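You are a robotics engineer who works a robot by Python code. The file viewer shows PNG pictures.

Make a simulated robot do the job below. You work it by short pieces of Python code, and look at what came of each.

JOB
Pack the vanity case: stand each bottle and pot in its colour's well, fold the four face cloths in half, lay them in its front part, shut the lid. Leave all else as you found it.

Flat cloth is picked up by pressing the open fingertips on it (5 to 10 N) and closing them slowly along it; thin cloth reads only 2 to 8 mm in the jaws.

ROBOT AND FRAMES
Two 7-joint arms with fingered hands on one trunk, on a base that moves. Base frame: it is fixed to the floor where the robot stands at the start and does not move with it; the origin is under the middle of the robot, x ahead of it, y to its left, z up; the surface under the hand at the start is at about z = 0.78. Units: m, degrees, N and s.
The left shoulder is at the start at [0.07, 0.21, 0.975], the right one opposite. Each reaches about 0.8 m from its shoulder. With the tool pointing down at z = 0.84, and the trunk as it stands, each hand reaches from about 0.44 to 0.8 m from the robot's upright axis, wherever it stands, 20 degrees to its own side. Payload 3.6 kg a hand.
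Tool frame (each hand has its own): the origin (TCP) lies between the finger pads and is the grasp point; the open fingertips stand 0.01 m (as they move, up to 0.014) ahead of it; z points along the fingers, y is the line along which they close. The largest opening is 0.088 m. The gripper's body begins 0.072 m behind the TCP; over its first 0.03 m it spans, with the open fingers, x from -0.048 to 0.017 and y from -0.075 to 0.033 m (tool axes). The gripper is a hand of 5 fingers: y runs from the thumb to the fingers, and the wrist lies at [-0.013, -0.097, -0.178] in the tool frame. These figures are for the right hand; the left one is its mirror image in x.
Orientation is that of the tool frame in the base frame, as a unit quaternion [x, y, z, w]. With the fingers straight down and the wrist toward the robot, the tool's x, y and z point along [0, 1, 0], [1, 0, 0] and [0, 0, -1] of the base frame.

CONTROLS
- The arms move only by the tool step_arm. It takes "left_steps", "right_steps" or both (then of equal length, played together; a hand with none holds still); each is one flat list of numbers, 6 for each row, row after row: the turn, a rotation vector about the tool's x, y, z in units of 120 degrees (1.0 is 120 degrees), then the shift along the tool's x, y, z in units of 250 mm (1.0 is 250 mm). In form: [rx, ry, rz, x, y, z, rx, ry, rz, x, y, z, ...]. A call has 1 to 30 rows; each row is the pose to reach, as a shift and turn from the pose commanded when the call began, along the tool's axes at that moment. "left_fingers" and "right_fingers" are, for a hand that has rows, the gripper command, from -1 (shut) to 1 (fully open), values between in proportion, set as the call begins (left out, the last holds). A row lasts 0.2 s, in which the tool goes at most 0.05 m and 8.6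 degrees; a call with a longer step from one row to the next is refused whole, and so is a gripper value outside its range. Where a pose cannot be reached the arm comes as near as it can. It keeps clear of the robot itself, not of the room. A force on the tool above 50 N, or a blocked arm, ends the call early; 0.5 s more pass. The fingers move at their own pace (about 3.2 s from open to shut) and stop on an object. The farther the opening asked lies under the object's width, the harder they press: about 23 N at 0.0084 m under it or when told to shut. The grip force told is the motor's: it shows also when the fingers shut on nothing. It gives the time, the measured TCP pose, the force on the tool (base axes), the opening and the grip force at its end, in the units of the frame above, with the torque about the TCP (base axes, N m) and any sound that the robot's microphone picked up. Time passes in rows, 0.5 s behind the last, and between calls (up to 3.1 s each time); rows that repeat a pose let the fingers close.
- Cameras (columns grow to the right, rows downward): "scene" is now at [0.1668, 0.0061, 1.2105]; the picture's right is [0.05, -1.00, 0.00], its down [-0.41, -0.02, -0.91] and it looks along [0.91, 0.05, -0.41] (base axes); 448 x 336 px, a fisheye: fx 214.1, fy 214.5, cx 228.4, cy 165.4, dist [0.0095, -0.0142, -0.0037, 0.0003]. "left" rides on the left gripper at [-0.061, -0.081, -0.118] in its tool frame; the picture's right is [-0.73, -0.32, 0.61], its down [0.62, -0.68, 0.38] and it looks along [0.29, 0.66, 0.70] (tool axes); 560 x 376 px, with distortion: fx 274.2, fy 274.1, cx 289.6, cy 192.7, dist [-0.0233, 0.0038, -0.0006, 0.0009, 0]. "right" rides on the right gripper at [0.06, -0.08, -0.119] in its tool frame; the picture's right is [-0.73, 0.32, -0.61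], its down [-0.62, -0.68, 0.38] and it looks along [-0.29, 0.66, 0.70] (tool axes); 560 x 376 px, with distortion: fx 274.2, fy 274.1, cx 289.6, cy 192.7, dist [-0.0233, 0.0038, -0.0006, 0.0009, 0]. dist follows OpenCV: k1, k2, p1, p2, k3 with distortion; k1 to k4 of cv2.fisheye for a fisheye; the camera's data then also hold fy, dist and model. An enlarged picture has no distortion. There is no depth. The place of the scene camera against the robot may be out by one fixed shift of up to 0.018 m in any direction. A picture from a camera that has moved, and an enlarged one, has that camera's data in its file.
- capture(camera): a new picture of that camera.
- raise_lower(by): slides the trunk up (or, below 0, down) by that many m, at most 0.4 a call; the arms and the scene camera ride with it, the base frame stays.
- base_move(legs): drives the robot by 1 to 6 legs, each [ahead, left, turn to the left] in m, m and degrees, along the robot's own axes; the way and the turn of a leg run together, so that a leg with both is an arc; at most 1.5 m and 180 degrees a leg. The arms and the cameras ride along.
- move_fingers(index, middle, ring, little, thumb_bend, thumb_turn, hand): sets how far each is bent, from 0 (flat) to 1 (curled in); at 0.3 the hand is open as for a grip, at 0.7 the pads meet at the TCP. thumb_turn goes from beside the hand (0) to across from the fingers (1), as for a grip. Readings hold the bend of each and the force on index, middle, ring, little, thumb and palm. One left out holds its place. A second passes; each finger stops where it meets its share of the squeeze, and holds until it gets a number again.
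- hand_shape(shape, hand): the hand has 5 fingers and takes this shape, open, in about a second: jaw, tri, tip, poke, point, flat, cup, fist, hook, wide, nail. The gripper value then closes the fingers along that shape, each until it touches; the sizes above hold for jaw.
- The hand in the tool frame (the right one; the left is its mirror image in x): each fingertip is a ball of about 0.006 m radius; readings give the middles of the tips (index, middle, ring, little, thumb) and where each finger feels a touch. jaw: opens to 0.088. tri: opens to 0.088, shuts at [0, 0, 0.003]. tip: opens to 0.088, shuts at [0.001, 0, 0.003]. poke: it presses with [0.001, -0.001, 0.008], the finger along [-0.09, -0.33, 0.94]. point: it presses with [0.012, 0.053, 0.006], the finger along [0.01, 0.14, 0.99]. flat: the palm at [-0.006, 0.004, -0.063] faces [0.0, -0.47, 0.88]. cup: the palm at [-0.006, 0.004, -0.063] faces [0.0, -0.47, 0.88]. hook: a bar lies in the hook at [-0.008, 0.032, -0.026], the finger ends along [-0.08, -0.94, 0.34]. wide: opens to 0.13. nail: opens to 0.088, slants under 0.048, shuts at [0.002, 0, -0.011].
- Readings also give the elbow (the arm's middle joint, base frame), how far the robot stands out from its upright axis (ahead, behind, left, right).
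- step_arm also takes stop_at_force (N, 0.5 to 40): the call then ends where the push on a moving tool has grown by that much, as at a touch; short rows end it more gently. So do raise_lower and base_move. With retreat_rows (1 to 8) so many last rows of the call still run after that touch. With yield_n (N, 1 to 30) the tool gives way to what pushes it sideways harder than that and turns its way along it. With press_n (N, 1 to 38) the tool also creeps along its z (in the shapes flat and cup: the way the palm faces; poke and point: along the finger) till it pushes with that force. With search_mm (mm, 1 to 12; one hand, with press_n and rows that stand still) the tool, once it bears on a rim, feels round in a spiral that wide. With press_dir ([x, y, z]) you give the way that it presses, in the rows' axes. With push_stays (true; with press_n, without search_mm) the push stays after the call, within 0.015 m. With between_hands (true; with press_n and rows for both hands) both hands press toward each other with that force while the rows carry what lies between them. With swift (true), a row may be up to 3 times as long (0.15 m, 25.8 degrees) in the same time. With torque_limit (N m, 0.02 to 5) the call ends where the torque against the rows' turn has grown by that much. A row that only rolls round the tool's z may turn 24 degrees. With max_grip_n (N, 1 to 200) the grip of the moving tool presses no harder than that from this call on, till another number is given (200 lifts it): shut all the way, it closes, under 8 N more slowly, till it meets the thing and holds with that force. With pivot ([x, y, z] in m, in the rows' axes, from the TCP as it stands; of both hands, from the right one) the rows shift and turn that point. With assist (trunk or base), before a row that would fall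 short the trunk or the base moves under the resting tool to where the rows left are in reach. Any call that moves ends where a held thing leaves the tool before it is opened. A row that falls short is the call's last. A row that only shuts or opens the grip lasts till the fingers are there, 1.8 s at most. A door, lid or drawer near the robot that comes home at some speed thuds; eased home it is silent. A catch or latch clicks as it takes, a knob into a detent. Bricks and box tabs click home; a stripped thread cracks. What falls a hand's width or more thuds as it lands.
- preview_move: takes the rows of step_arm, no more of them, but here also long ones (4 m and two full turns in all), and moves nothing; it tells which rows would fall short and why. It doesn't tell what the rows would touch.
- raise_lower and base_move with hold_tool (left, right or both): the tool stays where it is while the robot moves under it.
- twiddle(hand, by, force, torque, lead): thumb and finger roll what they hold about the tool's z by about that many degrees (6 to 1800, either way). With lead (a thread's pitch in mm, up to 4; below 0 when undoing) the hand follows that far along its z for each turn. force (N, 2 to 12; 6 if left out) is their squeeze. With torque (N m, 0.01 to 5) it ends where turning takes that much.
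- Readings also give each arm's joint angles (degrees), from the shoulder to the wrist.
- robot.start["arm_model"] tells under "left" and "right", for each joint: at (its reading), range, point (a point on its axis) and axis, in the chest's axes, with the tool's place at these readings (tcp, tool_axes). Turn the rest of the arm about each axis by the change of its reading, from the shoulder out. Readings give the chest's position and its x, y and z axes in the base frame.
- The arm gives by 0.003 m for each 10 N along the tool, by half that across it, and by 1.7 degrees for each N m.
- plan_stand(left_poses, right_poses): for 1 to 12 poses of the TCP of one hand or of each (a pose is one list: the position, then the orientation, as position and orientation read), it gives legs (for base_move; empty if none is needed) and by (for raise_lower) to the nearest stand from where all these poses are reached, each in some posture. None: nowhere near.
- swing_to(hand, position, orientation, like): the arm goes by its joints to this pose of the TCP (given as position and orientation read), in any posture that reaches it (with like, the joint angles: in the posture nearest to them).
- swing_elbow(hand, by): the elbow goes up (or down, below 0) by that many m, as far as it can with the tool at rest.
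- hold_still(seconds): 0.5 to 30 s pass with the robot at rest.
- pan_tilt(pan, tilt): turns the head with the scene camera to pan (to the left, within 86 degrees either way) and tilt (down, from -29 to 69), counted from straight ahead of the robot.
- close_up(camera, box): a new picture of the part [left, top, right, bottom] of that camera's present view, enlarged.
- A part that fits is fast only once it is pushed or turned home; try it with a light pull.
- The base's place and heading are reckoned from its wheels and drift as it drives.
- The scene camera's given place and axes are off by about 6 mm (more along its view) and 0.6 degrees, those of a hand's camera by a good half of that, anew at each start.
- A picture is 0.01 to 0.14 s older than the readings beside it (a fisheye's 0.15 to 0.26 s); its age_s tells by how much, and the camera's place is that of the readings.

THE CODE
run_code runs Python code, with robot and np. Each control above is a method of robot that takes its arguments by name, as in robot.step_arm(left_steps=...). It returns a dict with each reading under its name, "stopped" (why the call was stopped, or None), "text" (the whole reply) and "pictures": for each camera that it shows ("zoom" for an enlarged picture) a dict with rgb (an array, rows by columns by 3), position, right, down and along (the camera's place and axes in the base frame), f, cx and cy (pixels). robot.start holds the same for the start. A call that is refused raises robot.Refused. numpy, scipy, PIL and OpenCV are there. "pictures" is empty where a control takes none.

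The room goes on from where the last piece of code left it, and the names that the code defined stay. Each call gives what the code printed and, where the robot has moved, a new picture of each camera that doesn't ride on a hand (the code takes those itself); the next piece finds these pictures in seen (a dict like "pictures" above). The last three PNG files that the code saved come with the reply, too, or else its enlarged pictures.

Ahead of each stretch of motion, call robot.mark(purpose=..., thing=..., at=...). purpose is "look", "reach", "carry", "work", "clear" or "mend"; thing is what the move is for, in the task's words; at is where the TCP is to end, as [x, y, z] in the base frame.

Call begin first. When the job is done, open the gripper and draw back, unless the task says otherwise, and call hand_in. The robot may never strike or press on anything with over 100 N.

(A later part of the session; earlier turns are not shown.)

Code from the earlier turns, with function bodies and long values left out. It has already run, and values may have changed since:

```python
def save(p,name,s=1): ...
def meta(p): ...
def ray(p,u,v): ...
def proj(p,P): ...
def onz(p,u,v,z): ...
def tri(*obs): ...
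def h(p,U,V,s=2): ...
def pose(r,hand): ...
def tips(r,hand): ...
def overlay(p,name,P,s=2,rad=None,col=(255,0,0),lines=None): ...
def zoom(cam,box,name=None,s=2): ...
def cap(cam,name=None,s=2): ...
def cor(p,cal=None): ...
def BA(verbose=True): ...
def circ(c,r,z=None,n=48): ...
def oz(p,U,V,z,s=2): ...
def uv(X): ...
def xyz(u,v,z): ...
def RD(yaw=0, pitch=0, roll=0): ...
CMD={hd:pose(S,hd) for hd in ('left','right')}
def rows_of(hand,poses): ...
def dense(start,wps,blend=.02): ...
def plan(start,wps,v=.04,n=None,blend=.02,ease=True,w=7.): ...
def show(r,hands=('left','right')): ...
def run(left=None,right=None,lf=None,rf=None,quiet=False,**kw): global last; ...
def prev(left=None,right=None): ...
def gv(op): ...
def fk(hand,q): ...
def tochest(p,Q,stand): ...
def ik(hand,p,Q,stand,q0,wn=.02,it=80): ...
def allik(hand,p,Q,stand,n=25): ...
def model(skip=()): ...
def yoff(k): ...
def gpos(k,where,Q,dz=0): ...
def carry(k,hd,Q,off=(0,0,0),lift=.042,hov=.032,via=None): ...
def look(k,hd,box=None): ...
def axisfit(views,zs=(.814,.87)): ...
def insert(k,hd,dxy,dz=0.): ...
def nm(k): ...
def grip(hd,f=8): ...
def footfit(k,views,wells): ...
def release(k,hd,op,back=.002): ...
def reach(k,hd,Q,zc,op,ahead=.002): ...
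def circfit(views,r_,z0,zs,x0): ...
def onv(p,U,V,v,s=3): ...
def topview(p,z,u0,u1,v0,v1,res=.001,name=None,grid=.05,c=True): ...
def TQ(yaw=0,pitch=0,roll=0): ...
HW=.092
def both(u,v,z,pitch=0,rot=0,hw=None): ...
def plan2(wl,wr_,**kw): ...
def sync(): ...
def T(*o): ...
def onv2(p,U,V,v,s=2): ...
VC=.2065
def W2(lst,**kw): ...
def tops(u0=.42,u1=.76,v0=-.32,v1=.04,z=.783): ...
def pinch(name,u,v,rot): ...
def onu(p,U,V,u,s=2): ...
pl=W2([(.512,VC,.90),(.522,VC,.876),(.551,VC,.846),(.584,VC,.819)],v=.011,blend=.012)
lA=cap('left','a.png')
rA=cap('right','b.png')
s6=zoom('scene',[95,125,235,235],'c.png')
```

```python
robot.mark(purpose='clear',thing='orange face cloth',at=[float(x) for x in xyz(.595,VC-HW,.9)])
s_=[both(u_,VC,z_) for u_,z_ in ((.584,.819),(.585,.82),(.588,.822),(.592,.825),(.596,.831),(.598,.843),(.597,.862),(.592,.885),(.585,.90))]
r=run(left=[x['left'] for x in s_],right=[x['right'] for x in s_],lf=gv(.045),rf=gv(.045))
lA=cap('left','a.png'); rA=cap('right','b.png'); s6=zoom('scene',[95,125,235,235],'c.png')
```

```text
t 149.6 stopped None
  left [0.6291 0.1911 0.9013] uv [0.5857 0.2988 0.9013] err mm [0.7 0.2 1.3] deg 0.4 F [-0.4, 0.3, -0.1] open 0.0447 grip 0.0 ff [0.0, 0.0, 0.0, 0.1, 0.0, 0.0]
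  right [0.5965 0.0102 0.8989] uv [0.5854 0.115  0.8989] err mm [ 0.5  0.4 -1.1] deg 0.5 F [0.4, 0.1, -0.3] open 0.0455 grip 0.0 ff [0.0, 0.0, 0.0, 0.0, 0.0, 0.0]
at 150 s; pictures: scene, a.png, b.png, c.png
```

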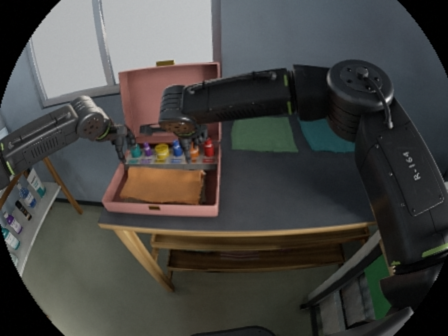

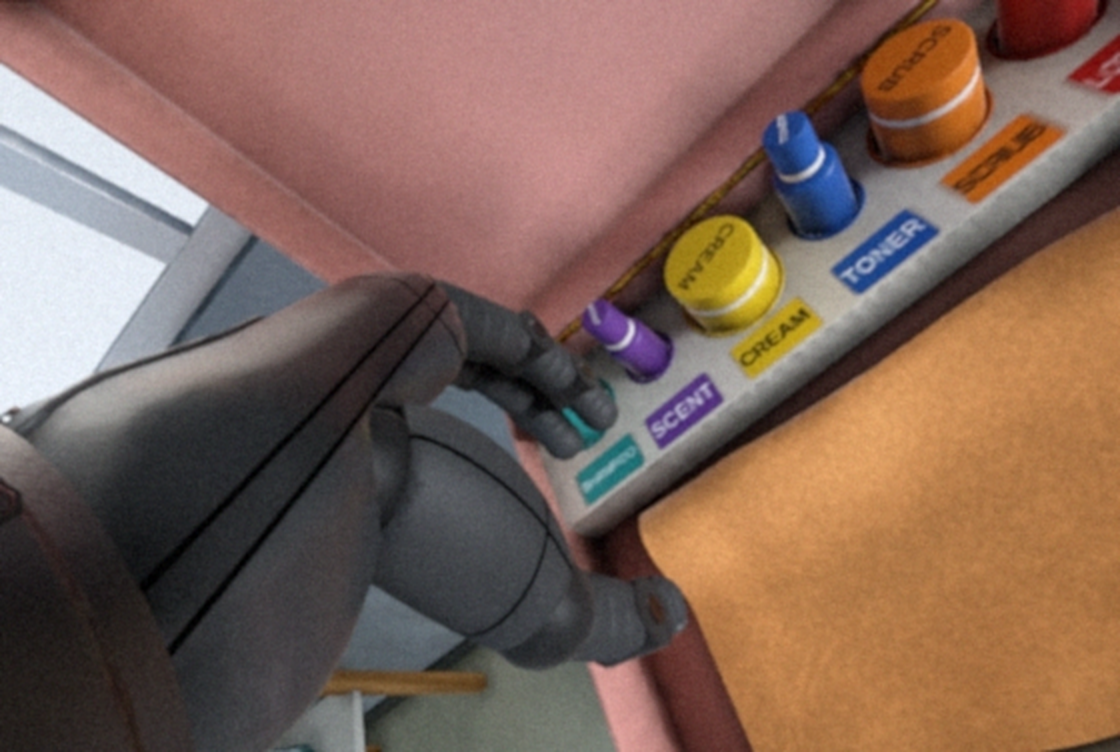

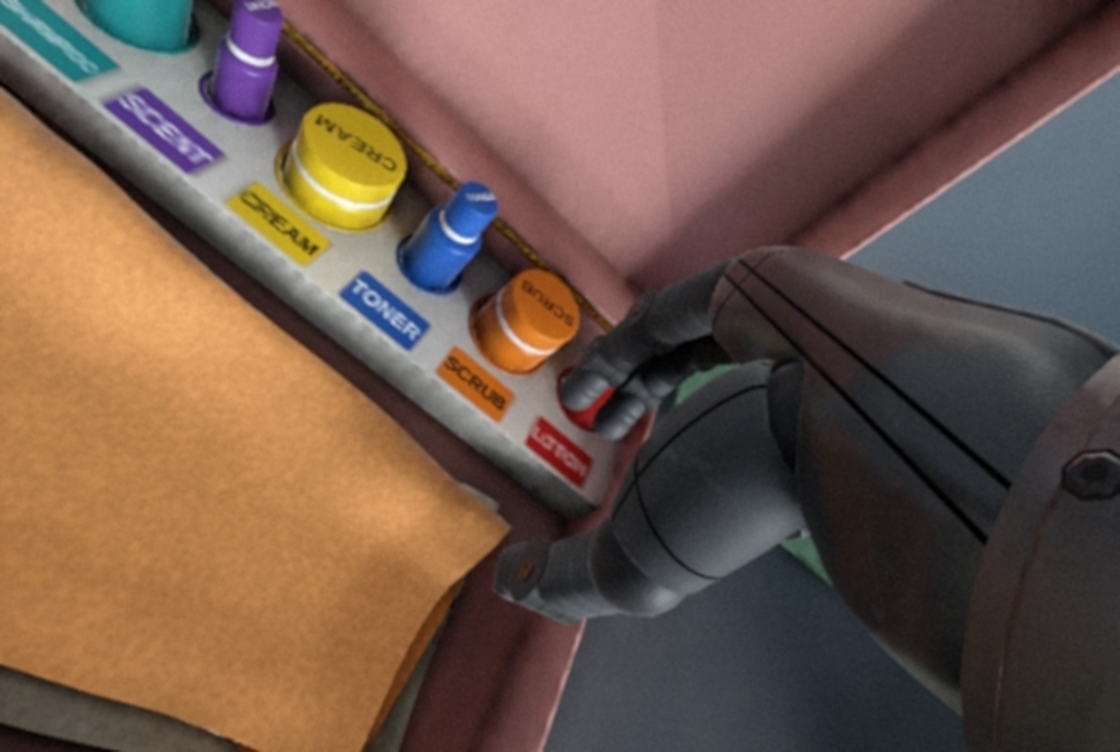

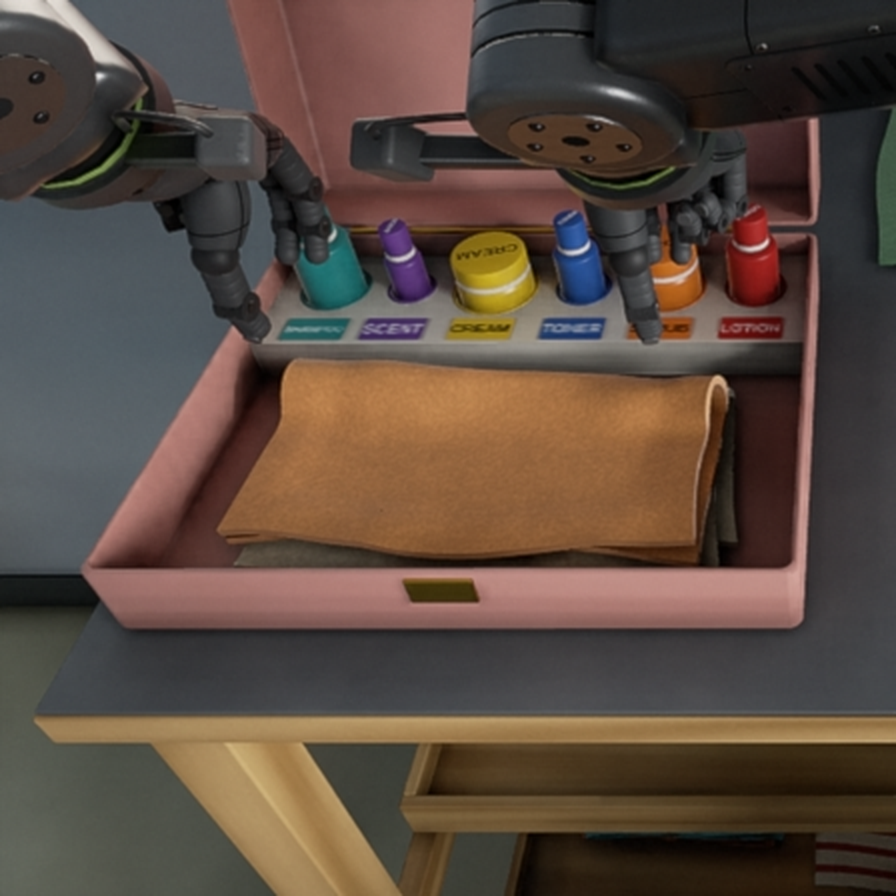

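```python
print('foldL',T((s6,290,364),(lA,641,513)),'foldR',T((s6,722,379),(rA,509,528)))
sync()
robot.mark(purpose='reach',thing='green face cloth',at=[float(x) for x in xyz(.76,-.121,.793)])
pl=plan2([(xyz(.54,.21,.93),TQ())],[(xyz(.61,-.02,.895),TQ()),(xyz(.76,-.121,.83),TQ(-2)),(xyz(.76,-.121,.798),TQ(-2))],v=.038,blend=.035)
t_=prev(**pl); print(len(pl['left']),t_[:200]); assert 'every row' in t_
r=run(**pl,lf=gv(.05),rf=gv(.014)); print(r['right_joint angles'],r['right_fingertips'])
rA=cap('right','a.png'); s6=zoom('scene',[200,80,350,230],'c.png')
```

```text
foldL (array([0.6229, 0.3325, 0.8126]), [4.0, 4.0]) foldR (array([0.6018, 0.0913, 0.8189]), [0.3, 0.3])
11 every row is in reach
left fingertips at the last pose, as now bent (base frame): [[0.594, 0.099, 0.926], [0.597, 0.114, 0.927], [0.566, 0.134, 0.977], [0.566, 0.143, 0.982], [0.54, 0.117, 0.927]]
rig
t 153.3 stopped None
  left [0.5687 0.1121 0.9296] uv [0.5401 0.2104 0.9296] err mm [ 0.2  0.4 -0.4] deg 0.2 F [-0.1, 0.5, 0.4] open 0.0495 grip 0.0 ff [0.1, 0.0, 0.1, 0.1, 0.0, 0.0]
  right [ 0.7267 -0.2522  0.7985] uv [ 0.7597 -0.1204  0.7985] err mm [-0.2  0.6  0.5] deg 0.2 F [0.2, -1.0, 0.0] open 0.013 grip 0.0 ff [0.0, 0.0, 0.0, 0.0, 0.0, 0.0]
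[93.2, 26.8, -116.6, 52.6, 78.8, -43.9, 50.8] [[0.0067, 0.0126, 0.0028], [-0.008, 0.0131, 0.004], [-0.0203, -0.0059, -0.0462], [-0.0313, -0.0071, -0.0525], [0.0002, -0.0141, 0.0025]]
at 153 s; pictures: scene, a.png, c.png
```

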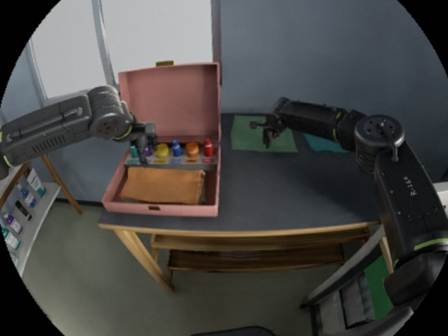

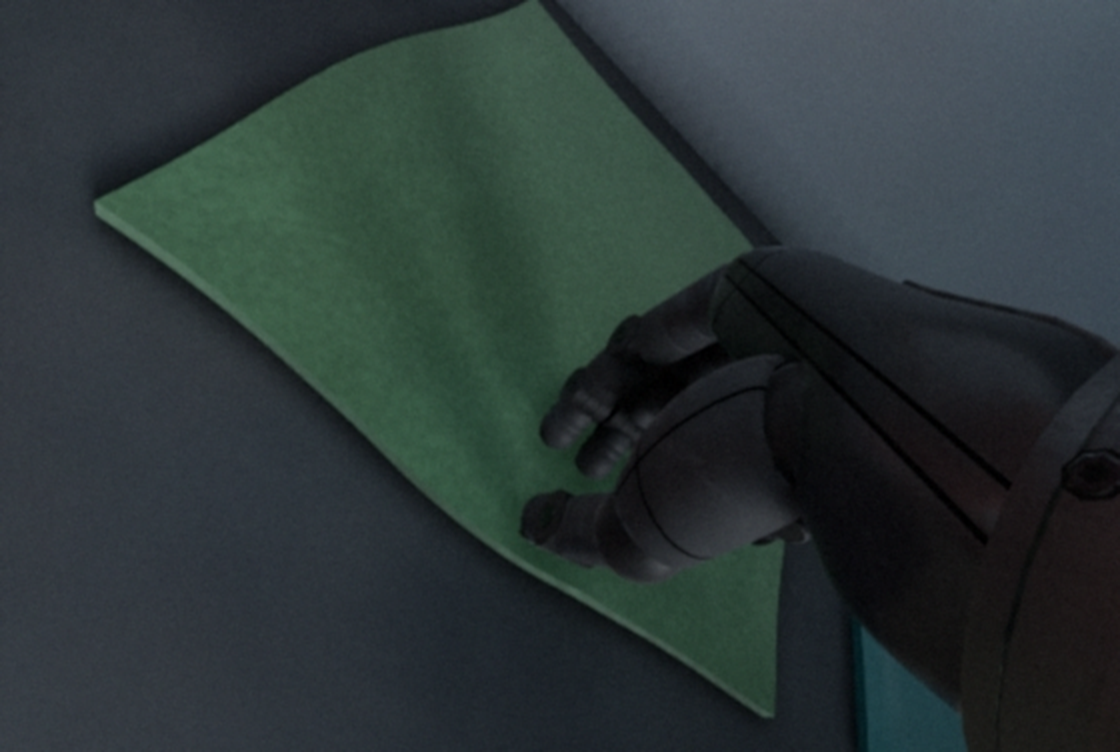

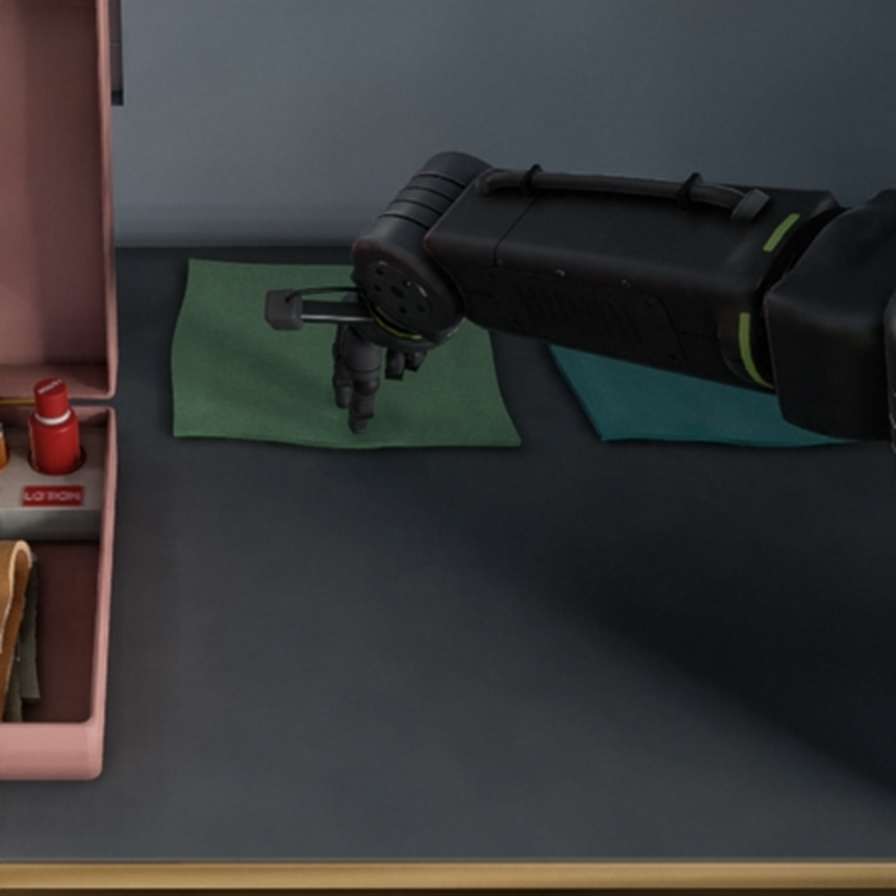

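```python
robot.mark(purpose='carry',thing='green face cloth',at=[float(x) for x in xyz(.49,-.128,.793)])
print(prev(right=[(xyz(.49,-.128,.792),TQ(0))])[:100])
r=run(right=[(xyz(.76,-.121,.7935),TQ(-2))]*3,press_n=4)
z_=r['right_position'][2]
ps=plan(CMD['right'],[(xyz(.49,-.128,z_),TQ(0))],v=.022)
r=run(right=ps,press_n=4)
s6,lA,rA=tops()
save(s6,'b.png',2)
```

```text
every row is in reach
right fingertips at the last pose, as now bent (base frame): [[0.474, -0.207, 
t 154.6 stopped None
  right [ 0.7269 -0.2518  0.792 ] uv [ 0.7599 -0.12    0.792 ] err mm [ 0.   1.  -1.5] deg 0.2 F [-1.5, -1.7, 5.3] open 0.0145 grip 0.1 ff [0.0, 0.1, 0.0, 0.1, 0.0, 0.0]
t 158.1 stopped None
  right [ 0.4602 -0.2124  0.7919] uv [ 0.4904 -0.1281  0.7919] err mm [ 0.4 -0.2 -0.1] deg 0.5 F [1.7, -0.9, 3.4] open 0.0132 grip 0.0 ff [0.0, 0.1, 0.0, 0.0, 0.0, 0.1]
at 158 s; pictures: scene, t.png, a.png, b.png
```

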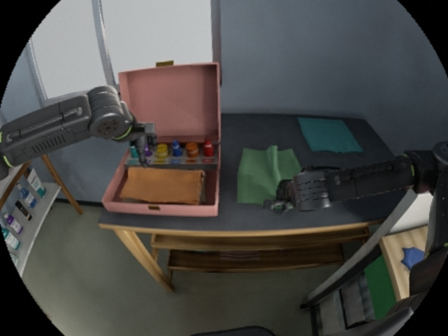

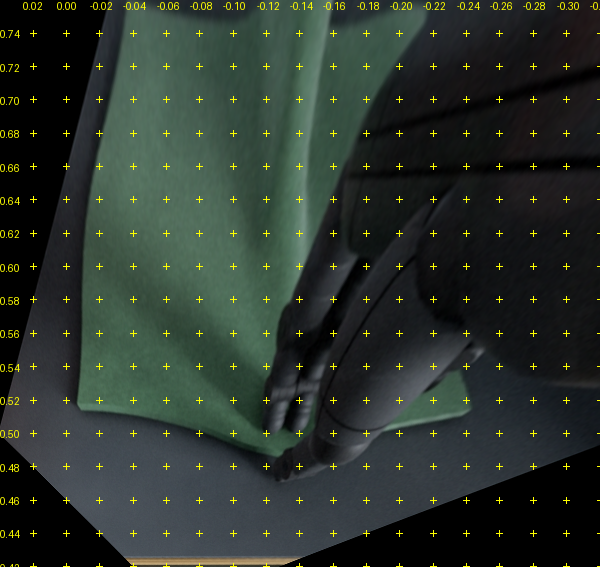

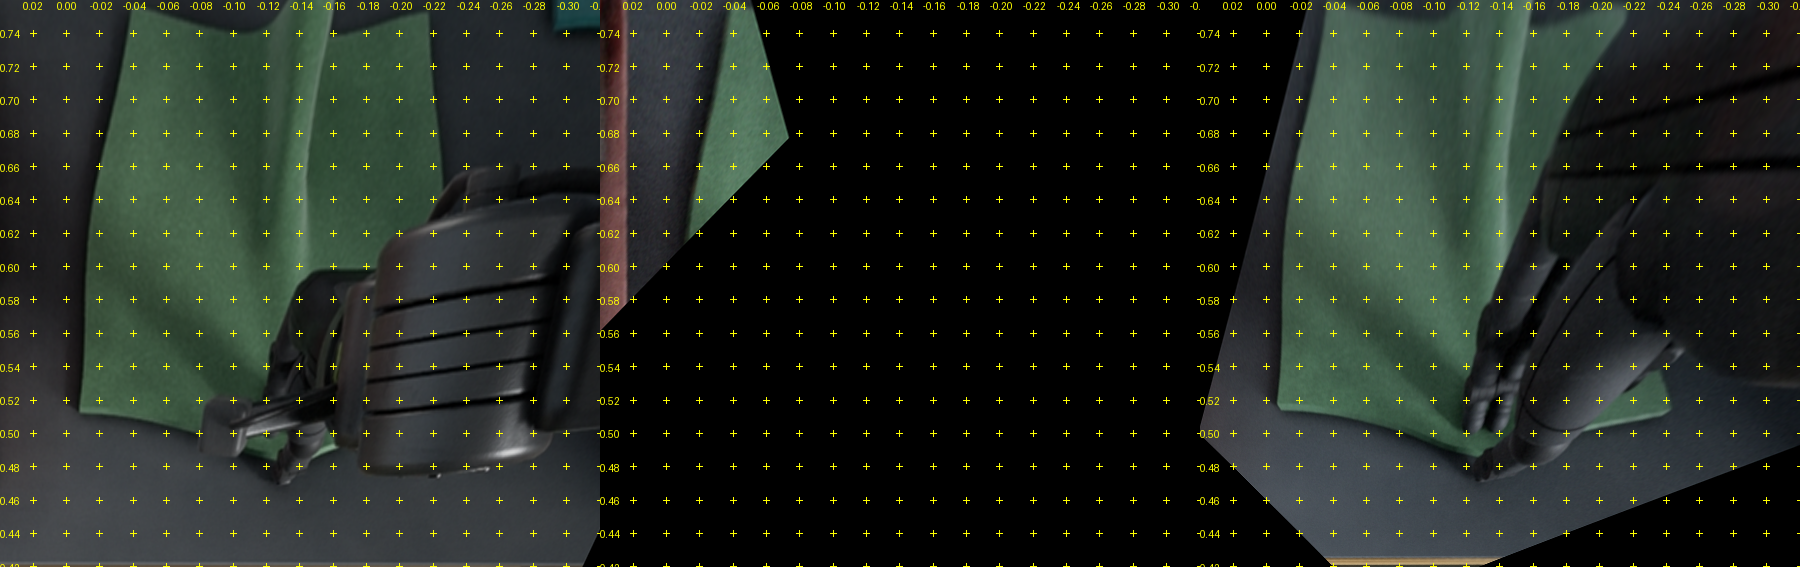

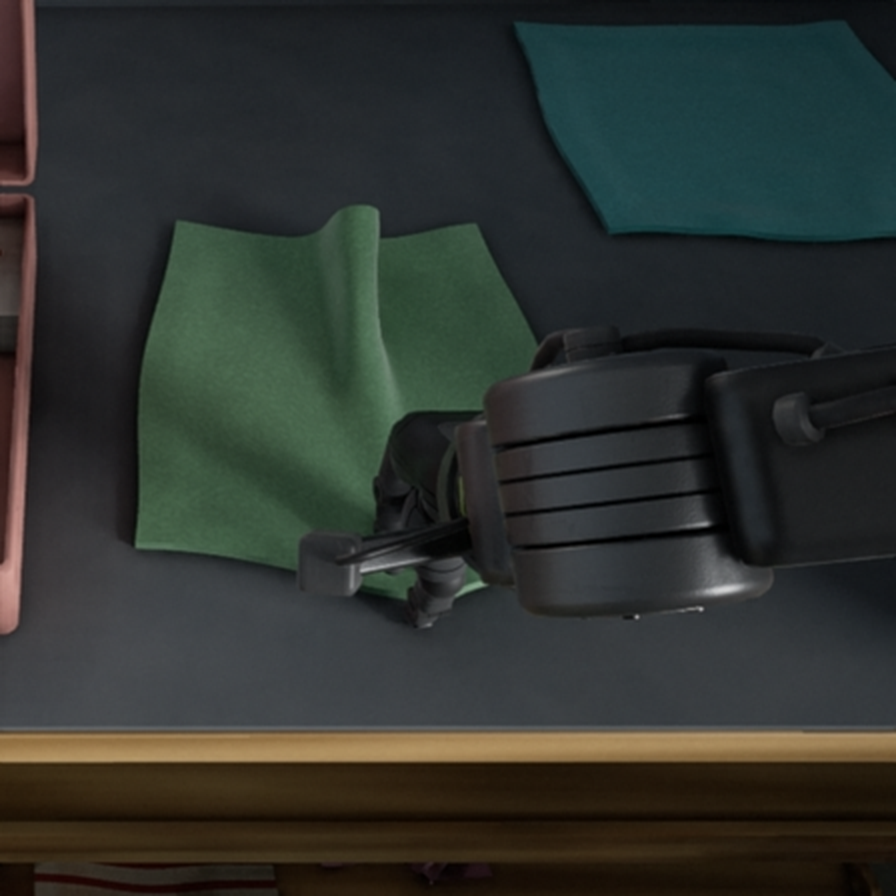

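```python
robot.mark(purpose='reach',thing='green face cloth',at=[float(x) for x in xyz(.628,-.206,.793)])
t1=both(.628,-.120,.835,hw=.086)
pl=plan2([(xyz(.58,.08,.91),TQ()),(t1['left'][0]+[0,0,.025],t1['left'][1]),t1['left']],[(xyz(.492,-.13,.83),TQ()),(xyz(.55,-.19,.845),TQ()),t1['right']],v=.032,blend=.025)
t_=prev(**pl); print(t_[:150])
assert 'every row' in t_
r=run(**pl,lf=gv(.05),rf=gv(.05))
s6,lA,rA=tops(.46,.8)
```

```text
every row is in reach
left fingertips at the last pose, as now bent (base frame): [[0.641, -0.157, 0.831], [0.644, -0.142, 0.832], [0.61, -0.122, 0.88
t 161.9 stopped None
  left [ 0.6128 -0.1437  0.835 ] uv [ 0.6285 -0.0337  0.835 ] err mm [ 0.6  0.2 -0. ] deg 0.2 F [-0.2, 0.5, 0.1] open 0.0495 grip 0.1 ff [0.0, 0.0, 0.1, 0.0, 0.0, 0.0]
  right [ 0.5819 -0.3138  0.8314] uv [ 0.628  -0.2065  0.8314] err mm [-0.1 -0.5 -3.6] deg 0.5 F [0.1, -0.4, -0.2] open 0.0527 grip 0.0 ff [0.1, 0.0, 0.0, 0.0, 0.0, 0.0]
at 162 s; pictures: scene, t.png, a.png
```

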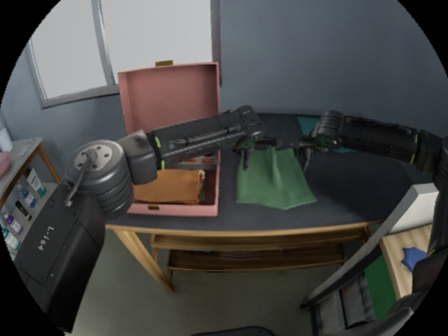

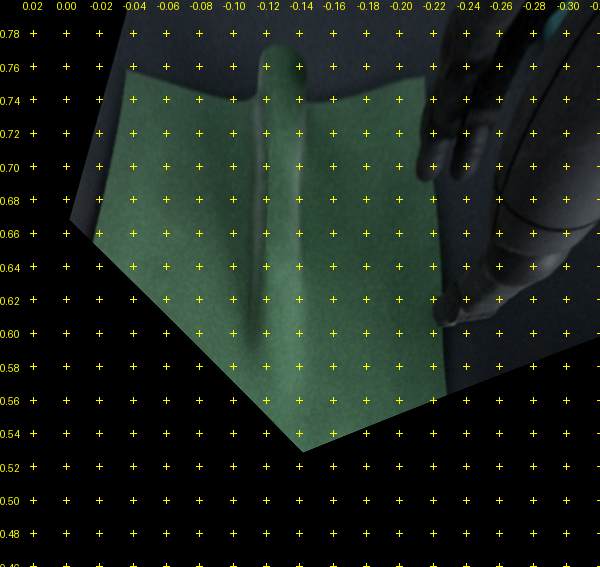

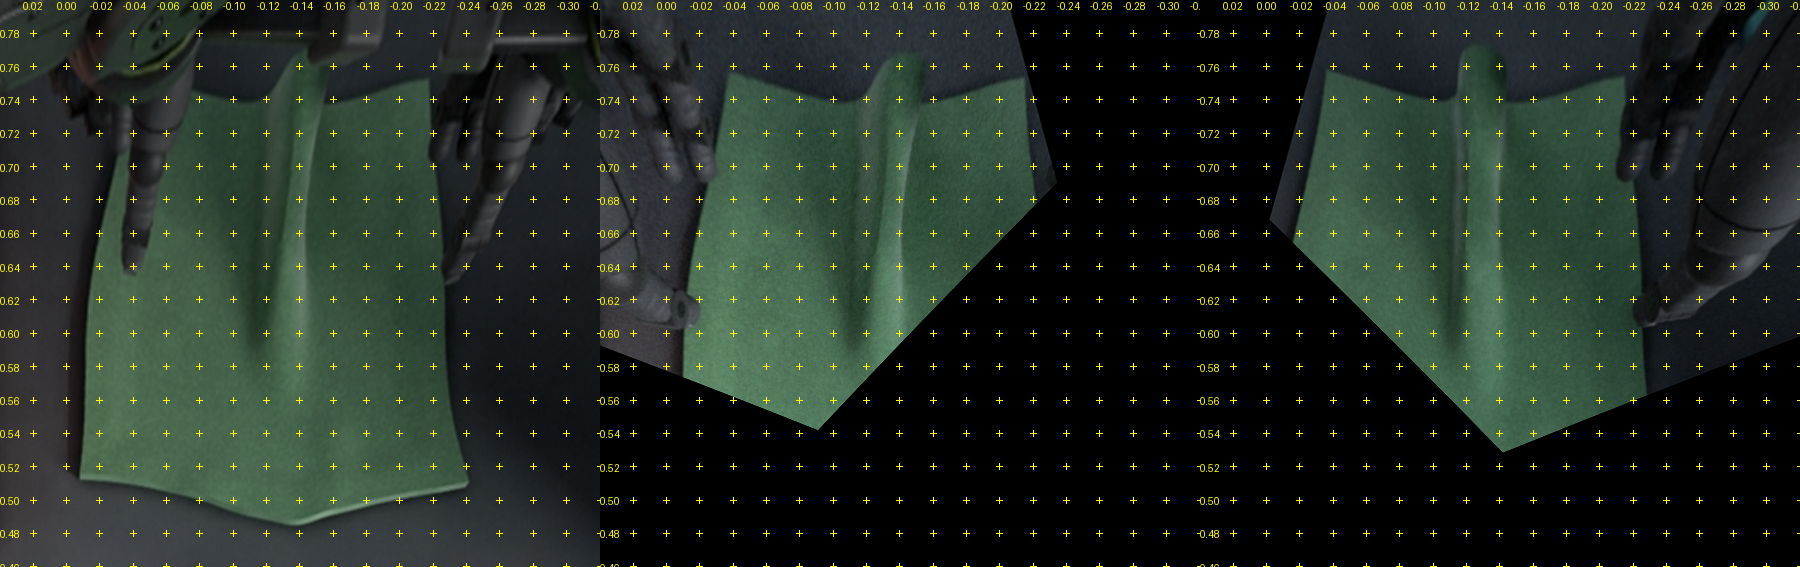

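```python
sync()
L0=(xyz(.630,-.037,.7935),TQ(-5)); R0_=(xyz(.624,-.204,.7935),TQ(4))
pl=plan2([(L0[0]+[0,0,.015],L0[1]),L0],[(R0_[0]+[0,0,.015],R0_[1]),R0_],v=.014,blend=.01)
t_=prev(**pl); assert 'every row' in t_, t_
r=run(**pl)
robot.mark(purpose='work',thing='green face cloth',at=[float(x) for x in xyz(.622,-.22,.792)])
Ls=[L0]*2+plan(L0,[(xyz(.627,-.021,.7935),TQ(-1))],n=6); Rs=[R0_]*2+plan(R0_,[(xyz(.622,-.220,.7935),TQ(-1))],n=6)
r=run(left=Ls,right=Rs,press_n=5)
print(r['left_fingertips'],r['right_fingertips'])
s6,lA,rA=tops(.46,.8); save(s6,'b.png',2)
```

```text
t 163.5 stopped None
  left [ 0.6127 -0.1472  0.7936] uv [ 0.629  -0.0371  0.7936] err mm [-1.   0.1  0.1] deg 0.4 F [0.2, -0.3, 1.6] open 0.0498 grip 0.0 ff [0.1, 0.1, 0.0, 0.1, 0.0, 0.0]
  right [ 0.5777 -0.3106  0.7939] uv [ 0.6233 -0.2041  0.7939] err mm [-0.7 -0.   0.4] deg 0.3 F [0.3, 0.3, 0.8] open 0.049 grip 6.5 ff [0.1, 0.1, 0.0, 0.0, 0.0, 0.0]
t 165.8 stopped None
  left [ 0.6128 -0.1317  0.7925] uv [ 0.6264 -0.0218  0.7925] err mm [-0.7 -0.7 -1. ] deg 0.5 F [0.0, -3.7, 4.7] open 0.049 grip 0.0 ff [0.0, 0.0, 0.0, 0.0, 0.1, 0.1]
  right [ 0.5733 -0.3245  0.7926] uv [ 0.6214 -0.2186  0.7926] err mm [-0.3  1.5 -0.9] deg 0.6 F [1.5, 4.3, 5.1] open 0.0333 grip 0.6 ff [0.0, 0.1, 0.0, 0.1, 0.0, 0.0]
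[[-0.0069, 0.0305, 0.0039], [0.0067, 0.0312, 0.0041], [0.021, -0.0064, -0.0474], [0.0297, -0.007, -0.0518], [0.0005, -0.0325, 0.0019]] [[0.0085, 0.0227, 0.0024], [-0.0078, 0.0219, 0.0032], [-0.0217, -0.0055, -0.0474], [-0.0298, -0.0079, -0.0527], [0.003, -0.0228, 0.0026]]
at 166 s; pictures: scene, t.png, a.png, b.png
```

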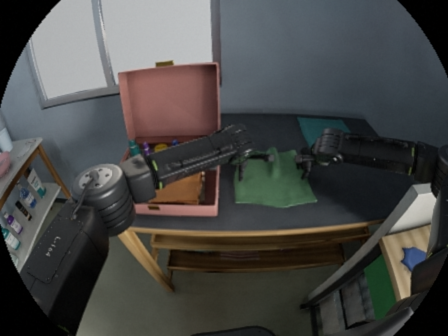

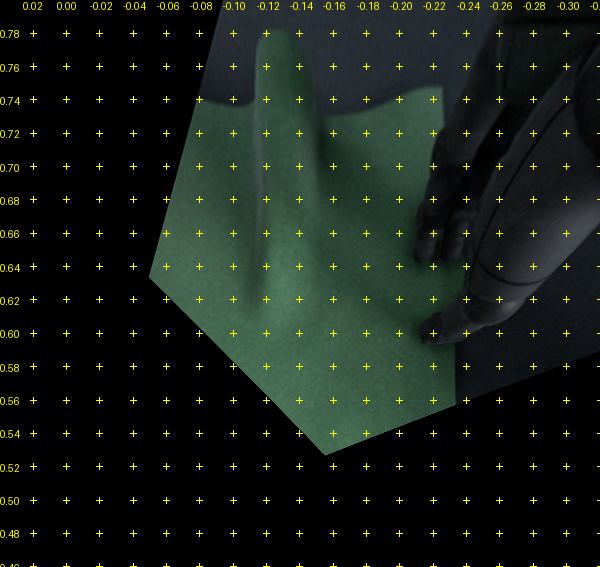

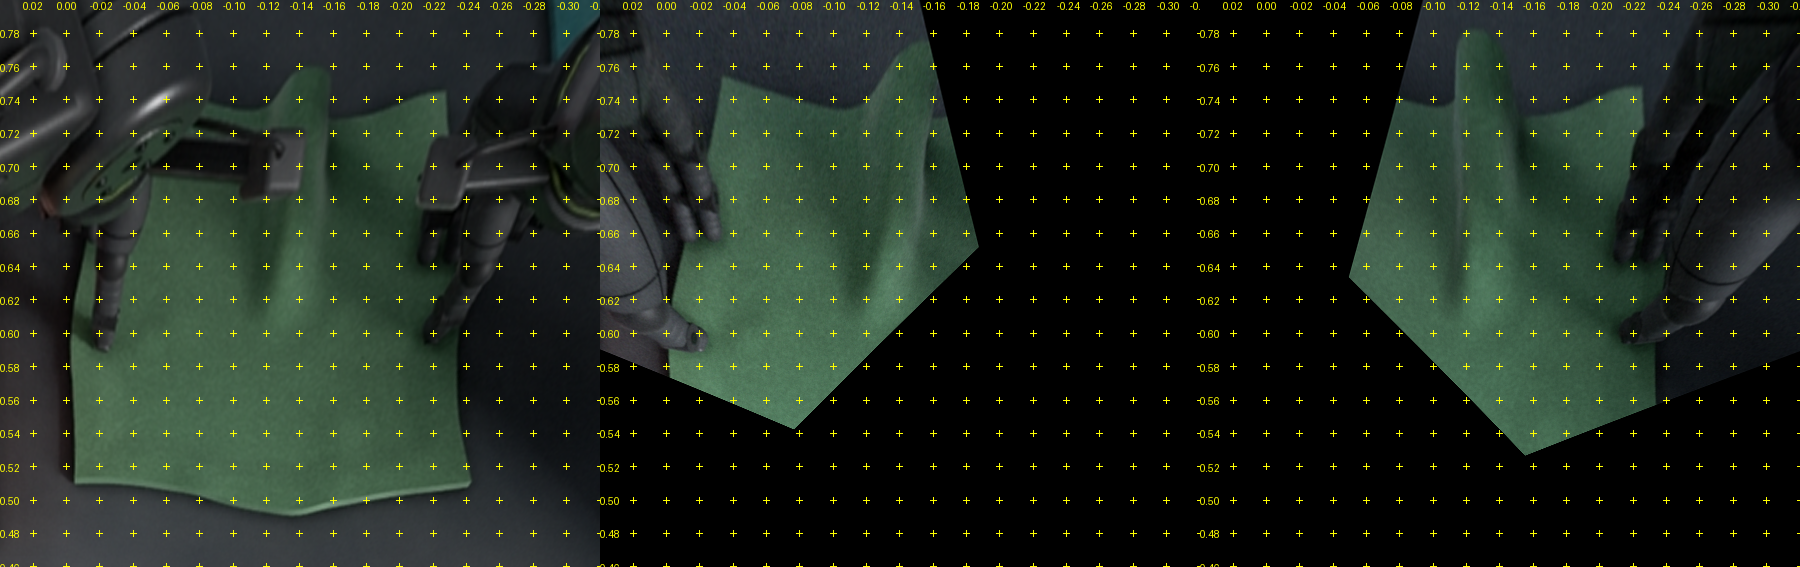

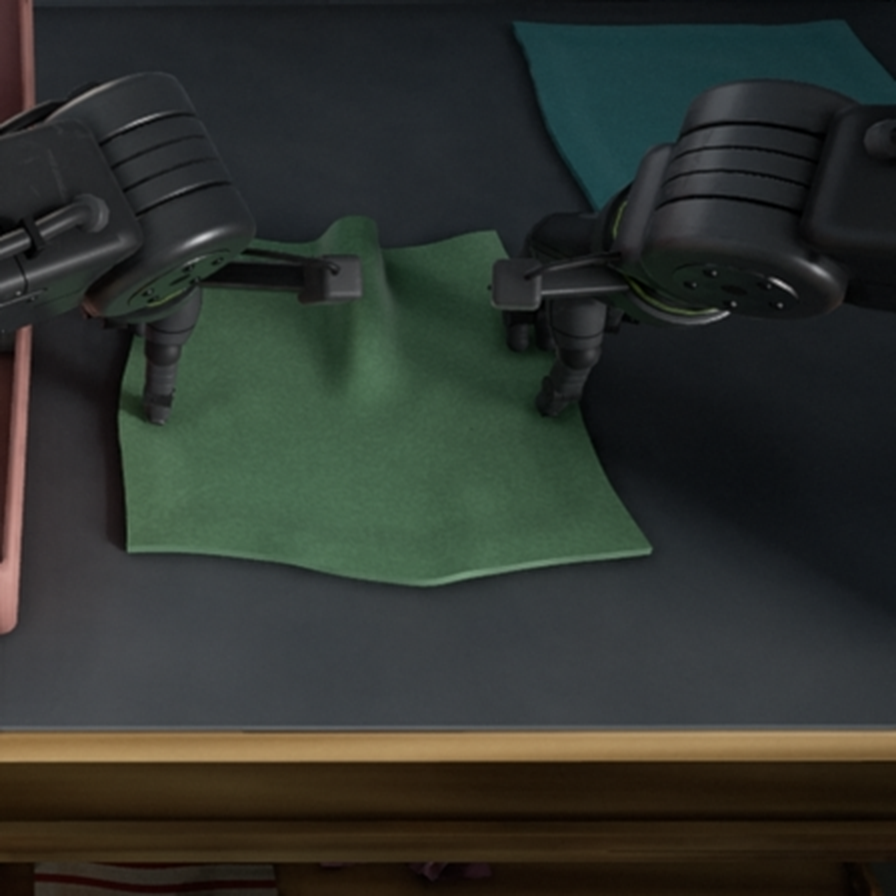

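```python
r=run(left=[CMD['left']]*2,right=[CMD['right']]*2,press_n=8)
r=run(left=[CMD['left']]*8,right=[CMD['right']]*8,lf=-1,rf=-1,press_n=8,max_grip_n=20)
print(r['left_fingertips'],r['right_fingertips'])
s6,lA,rA=tops(.46,.8); save(lA,'b.png',2); save(rA,'c.png',2)
```

```text
t 167.1 stopped None
  left [ 0.6125 -0.131   0.7921] uv [ 0.626  -0.0212  0.7921] err mm [-0.3  0.7 -0.4] deg 0.2 F [-0.2, -1.5, 8.3] open 0.051 grip 0.1 ff [0.1, 0.0, 0.0, 0.1, 0.0, 0.0]
  right [ 0.5736 -0.3245  0.7925] uv [ 0.6217 -0.2185  0.7925] err mm [ 0.3  0.  -0.1] deg 0.1 F [2.6, 3.0, 7.1] open 0.0323 grip 0.7 ff [0.1, 0.1, 0.0, 0.1, 0.0, 0.1]
t 170.8 stopped None
  left [ 0.6128 -0.131   0.7943] uv [ 0.6263 -0.0212  0.7943] err mm [0.3 0.  2.2] deg 0.5 F [1.7, -1.0, 11.1] open 0.002 grip 19.7 ff [0.0, 0.0, 0.0, 0.0, 0.1, 0.1]
  right [ 0.5742 -0.3265  0.7917] uv [ 0.6227 -0.2204  0.7917] err mm [ 0.6 -2.  -0.8] deg 0.2 F [3.8, -0.6, 7.3] open 0.0065 grip 19.5 ff [0.0, 0.0, 0.0, 0.0, 0.0, 0.0]
[[-0.0074, 0.0046, 0.0035], [0.005, 0.0039, 0.0011], [0.0211, -0.0046, -0.0555], [0.0311, -0.004, -0.0598], [-0.0022, -0.0087, 0.0016]] [[0.0077, 0.0093, 0.0028], [-0.0054, 0.0081, 0.0031], [-0.0212, -0.0038, -0.055], [-0.031, -0.004, -0.0584], [0.0026, -0.0033, 0.0003]]
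at 171 s; pictures: scene, a.png, b.png, c.png
```

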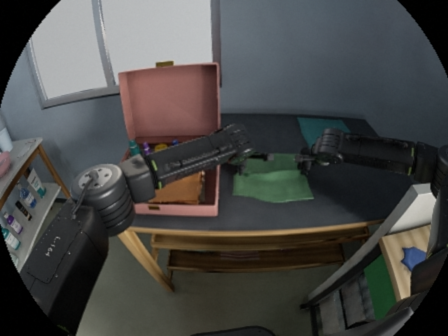

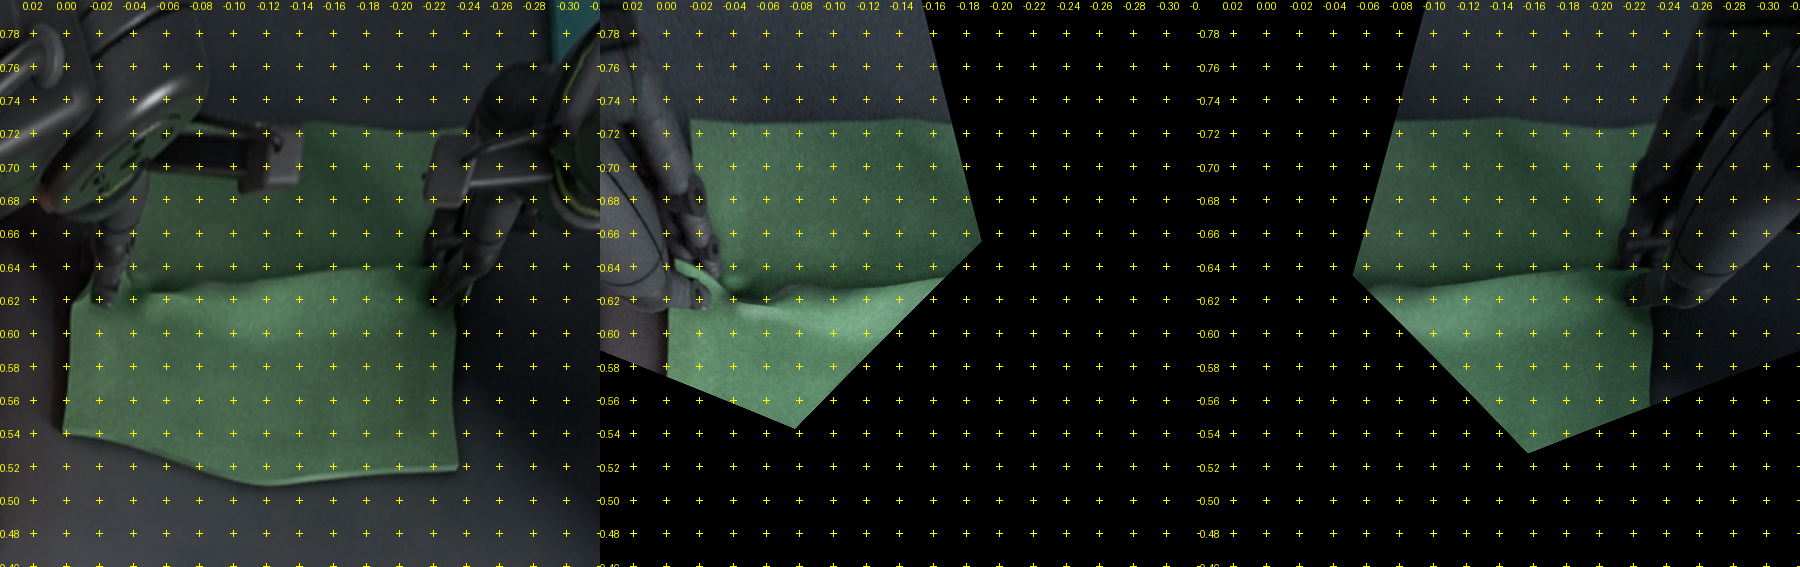

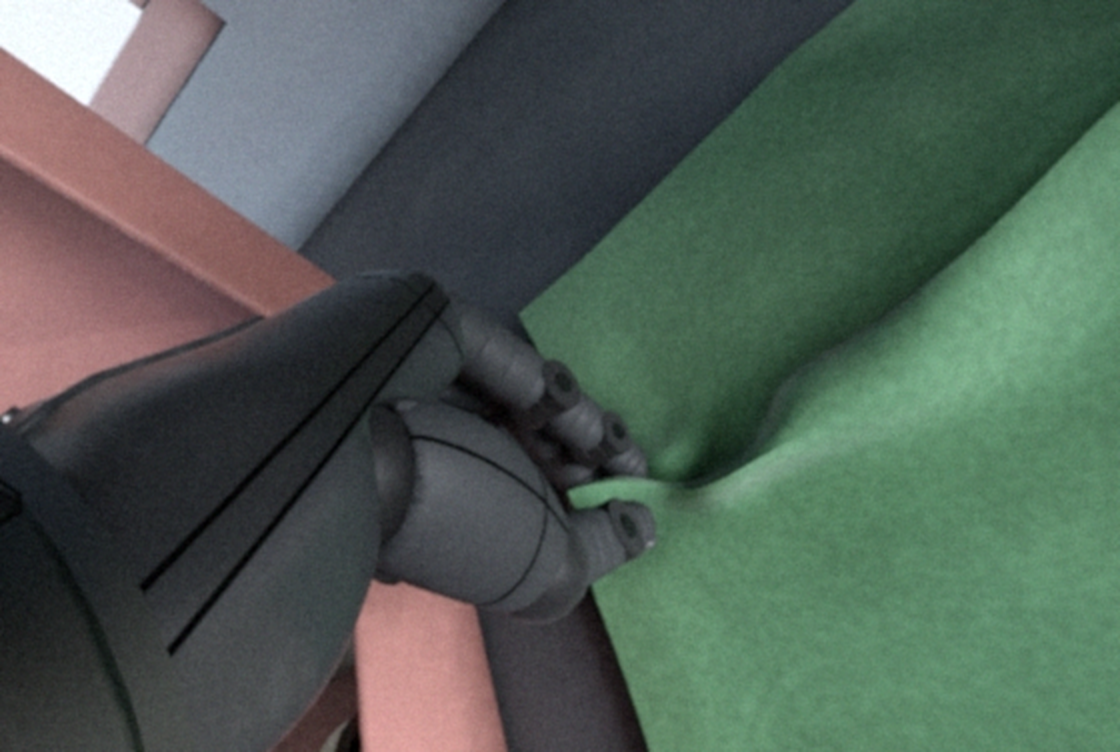

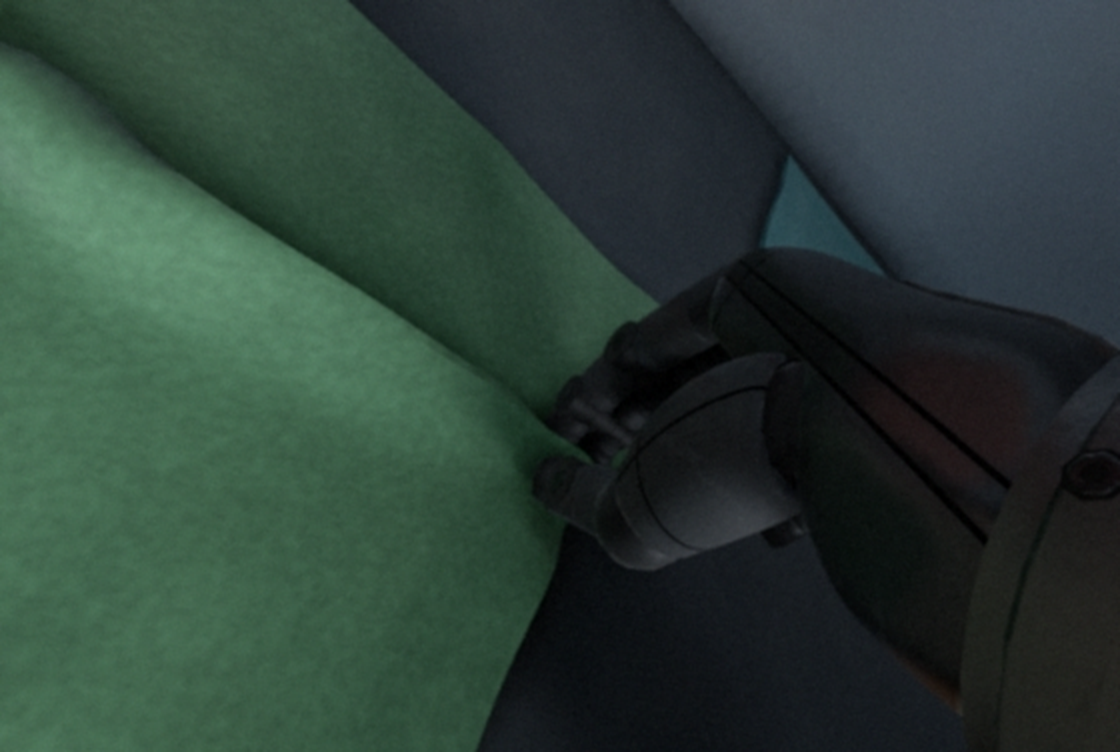

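```python
sync()
for hd in CMD: CMD[hd]=(CMD[hd][0]-[0,0,.003],CMD[hd][1])
HW=.0995
r=run(**W2([(.62,-.121,.93,0,-.7),(.585,-.075,.958,0,0)],v=.022,blend=.02))
lA=cap('left','a.png'); rA=cap('right','b.png'); s6=zoom('scene',[185,100,345,240],'c.png')
```

```text
t 173.6 stopped None
  left [ 0.5813 -0.0803  0.9565] uv [0.5864 0.0232 0.9565] err mm [ 1.1 -1.5 -1.5] deg 0.5 F [-0.1, 0.3, -0.2] open 0.0 grip 20.1 ff [0.0, 0.0, 0.0, 0.0, 0.1, 0.0]
  right [ 0.5453 -0.2741  0.9565] uv [ 0.585  -0.1739  0.9565] err mm [ 0.1  0.6 -1.5] deg 0.2 F [-0.1, -1.5, -0.4] open 0.0025 grip 19.9 ff [0.0, 0.1, 0.0, 0.0, 0.0, 0.0]
at 175 s; pictures: scene, a.png, b.png, c.png
```

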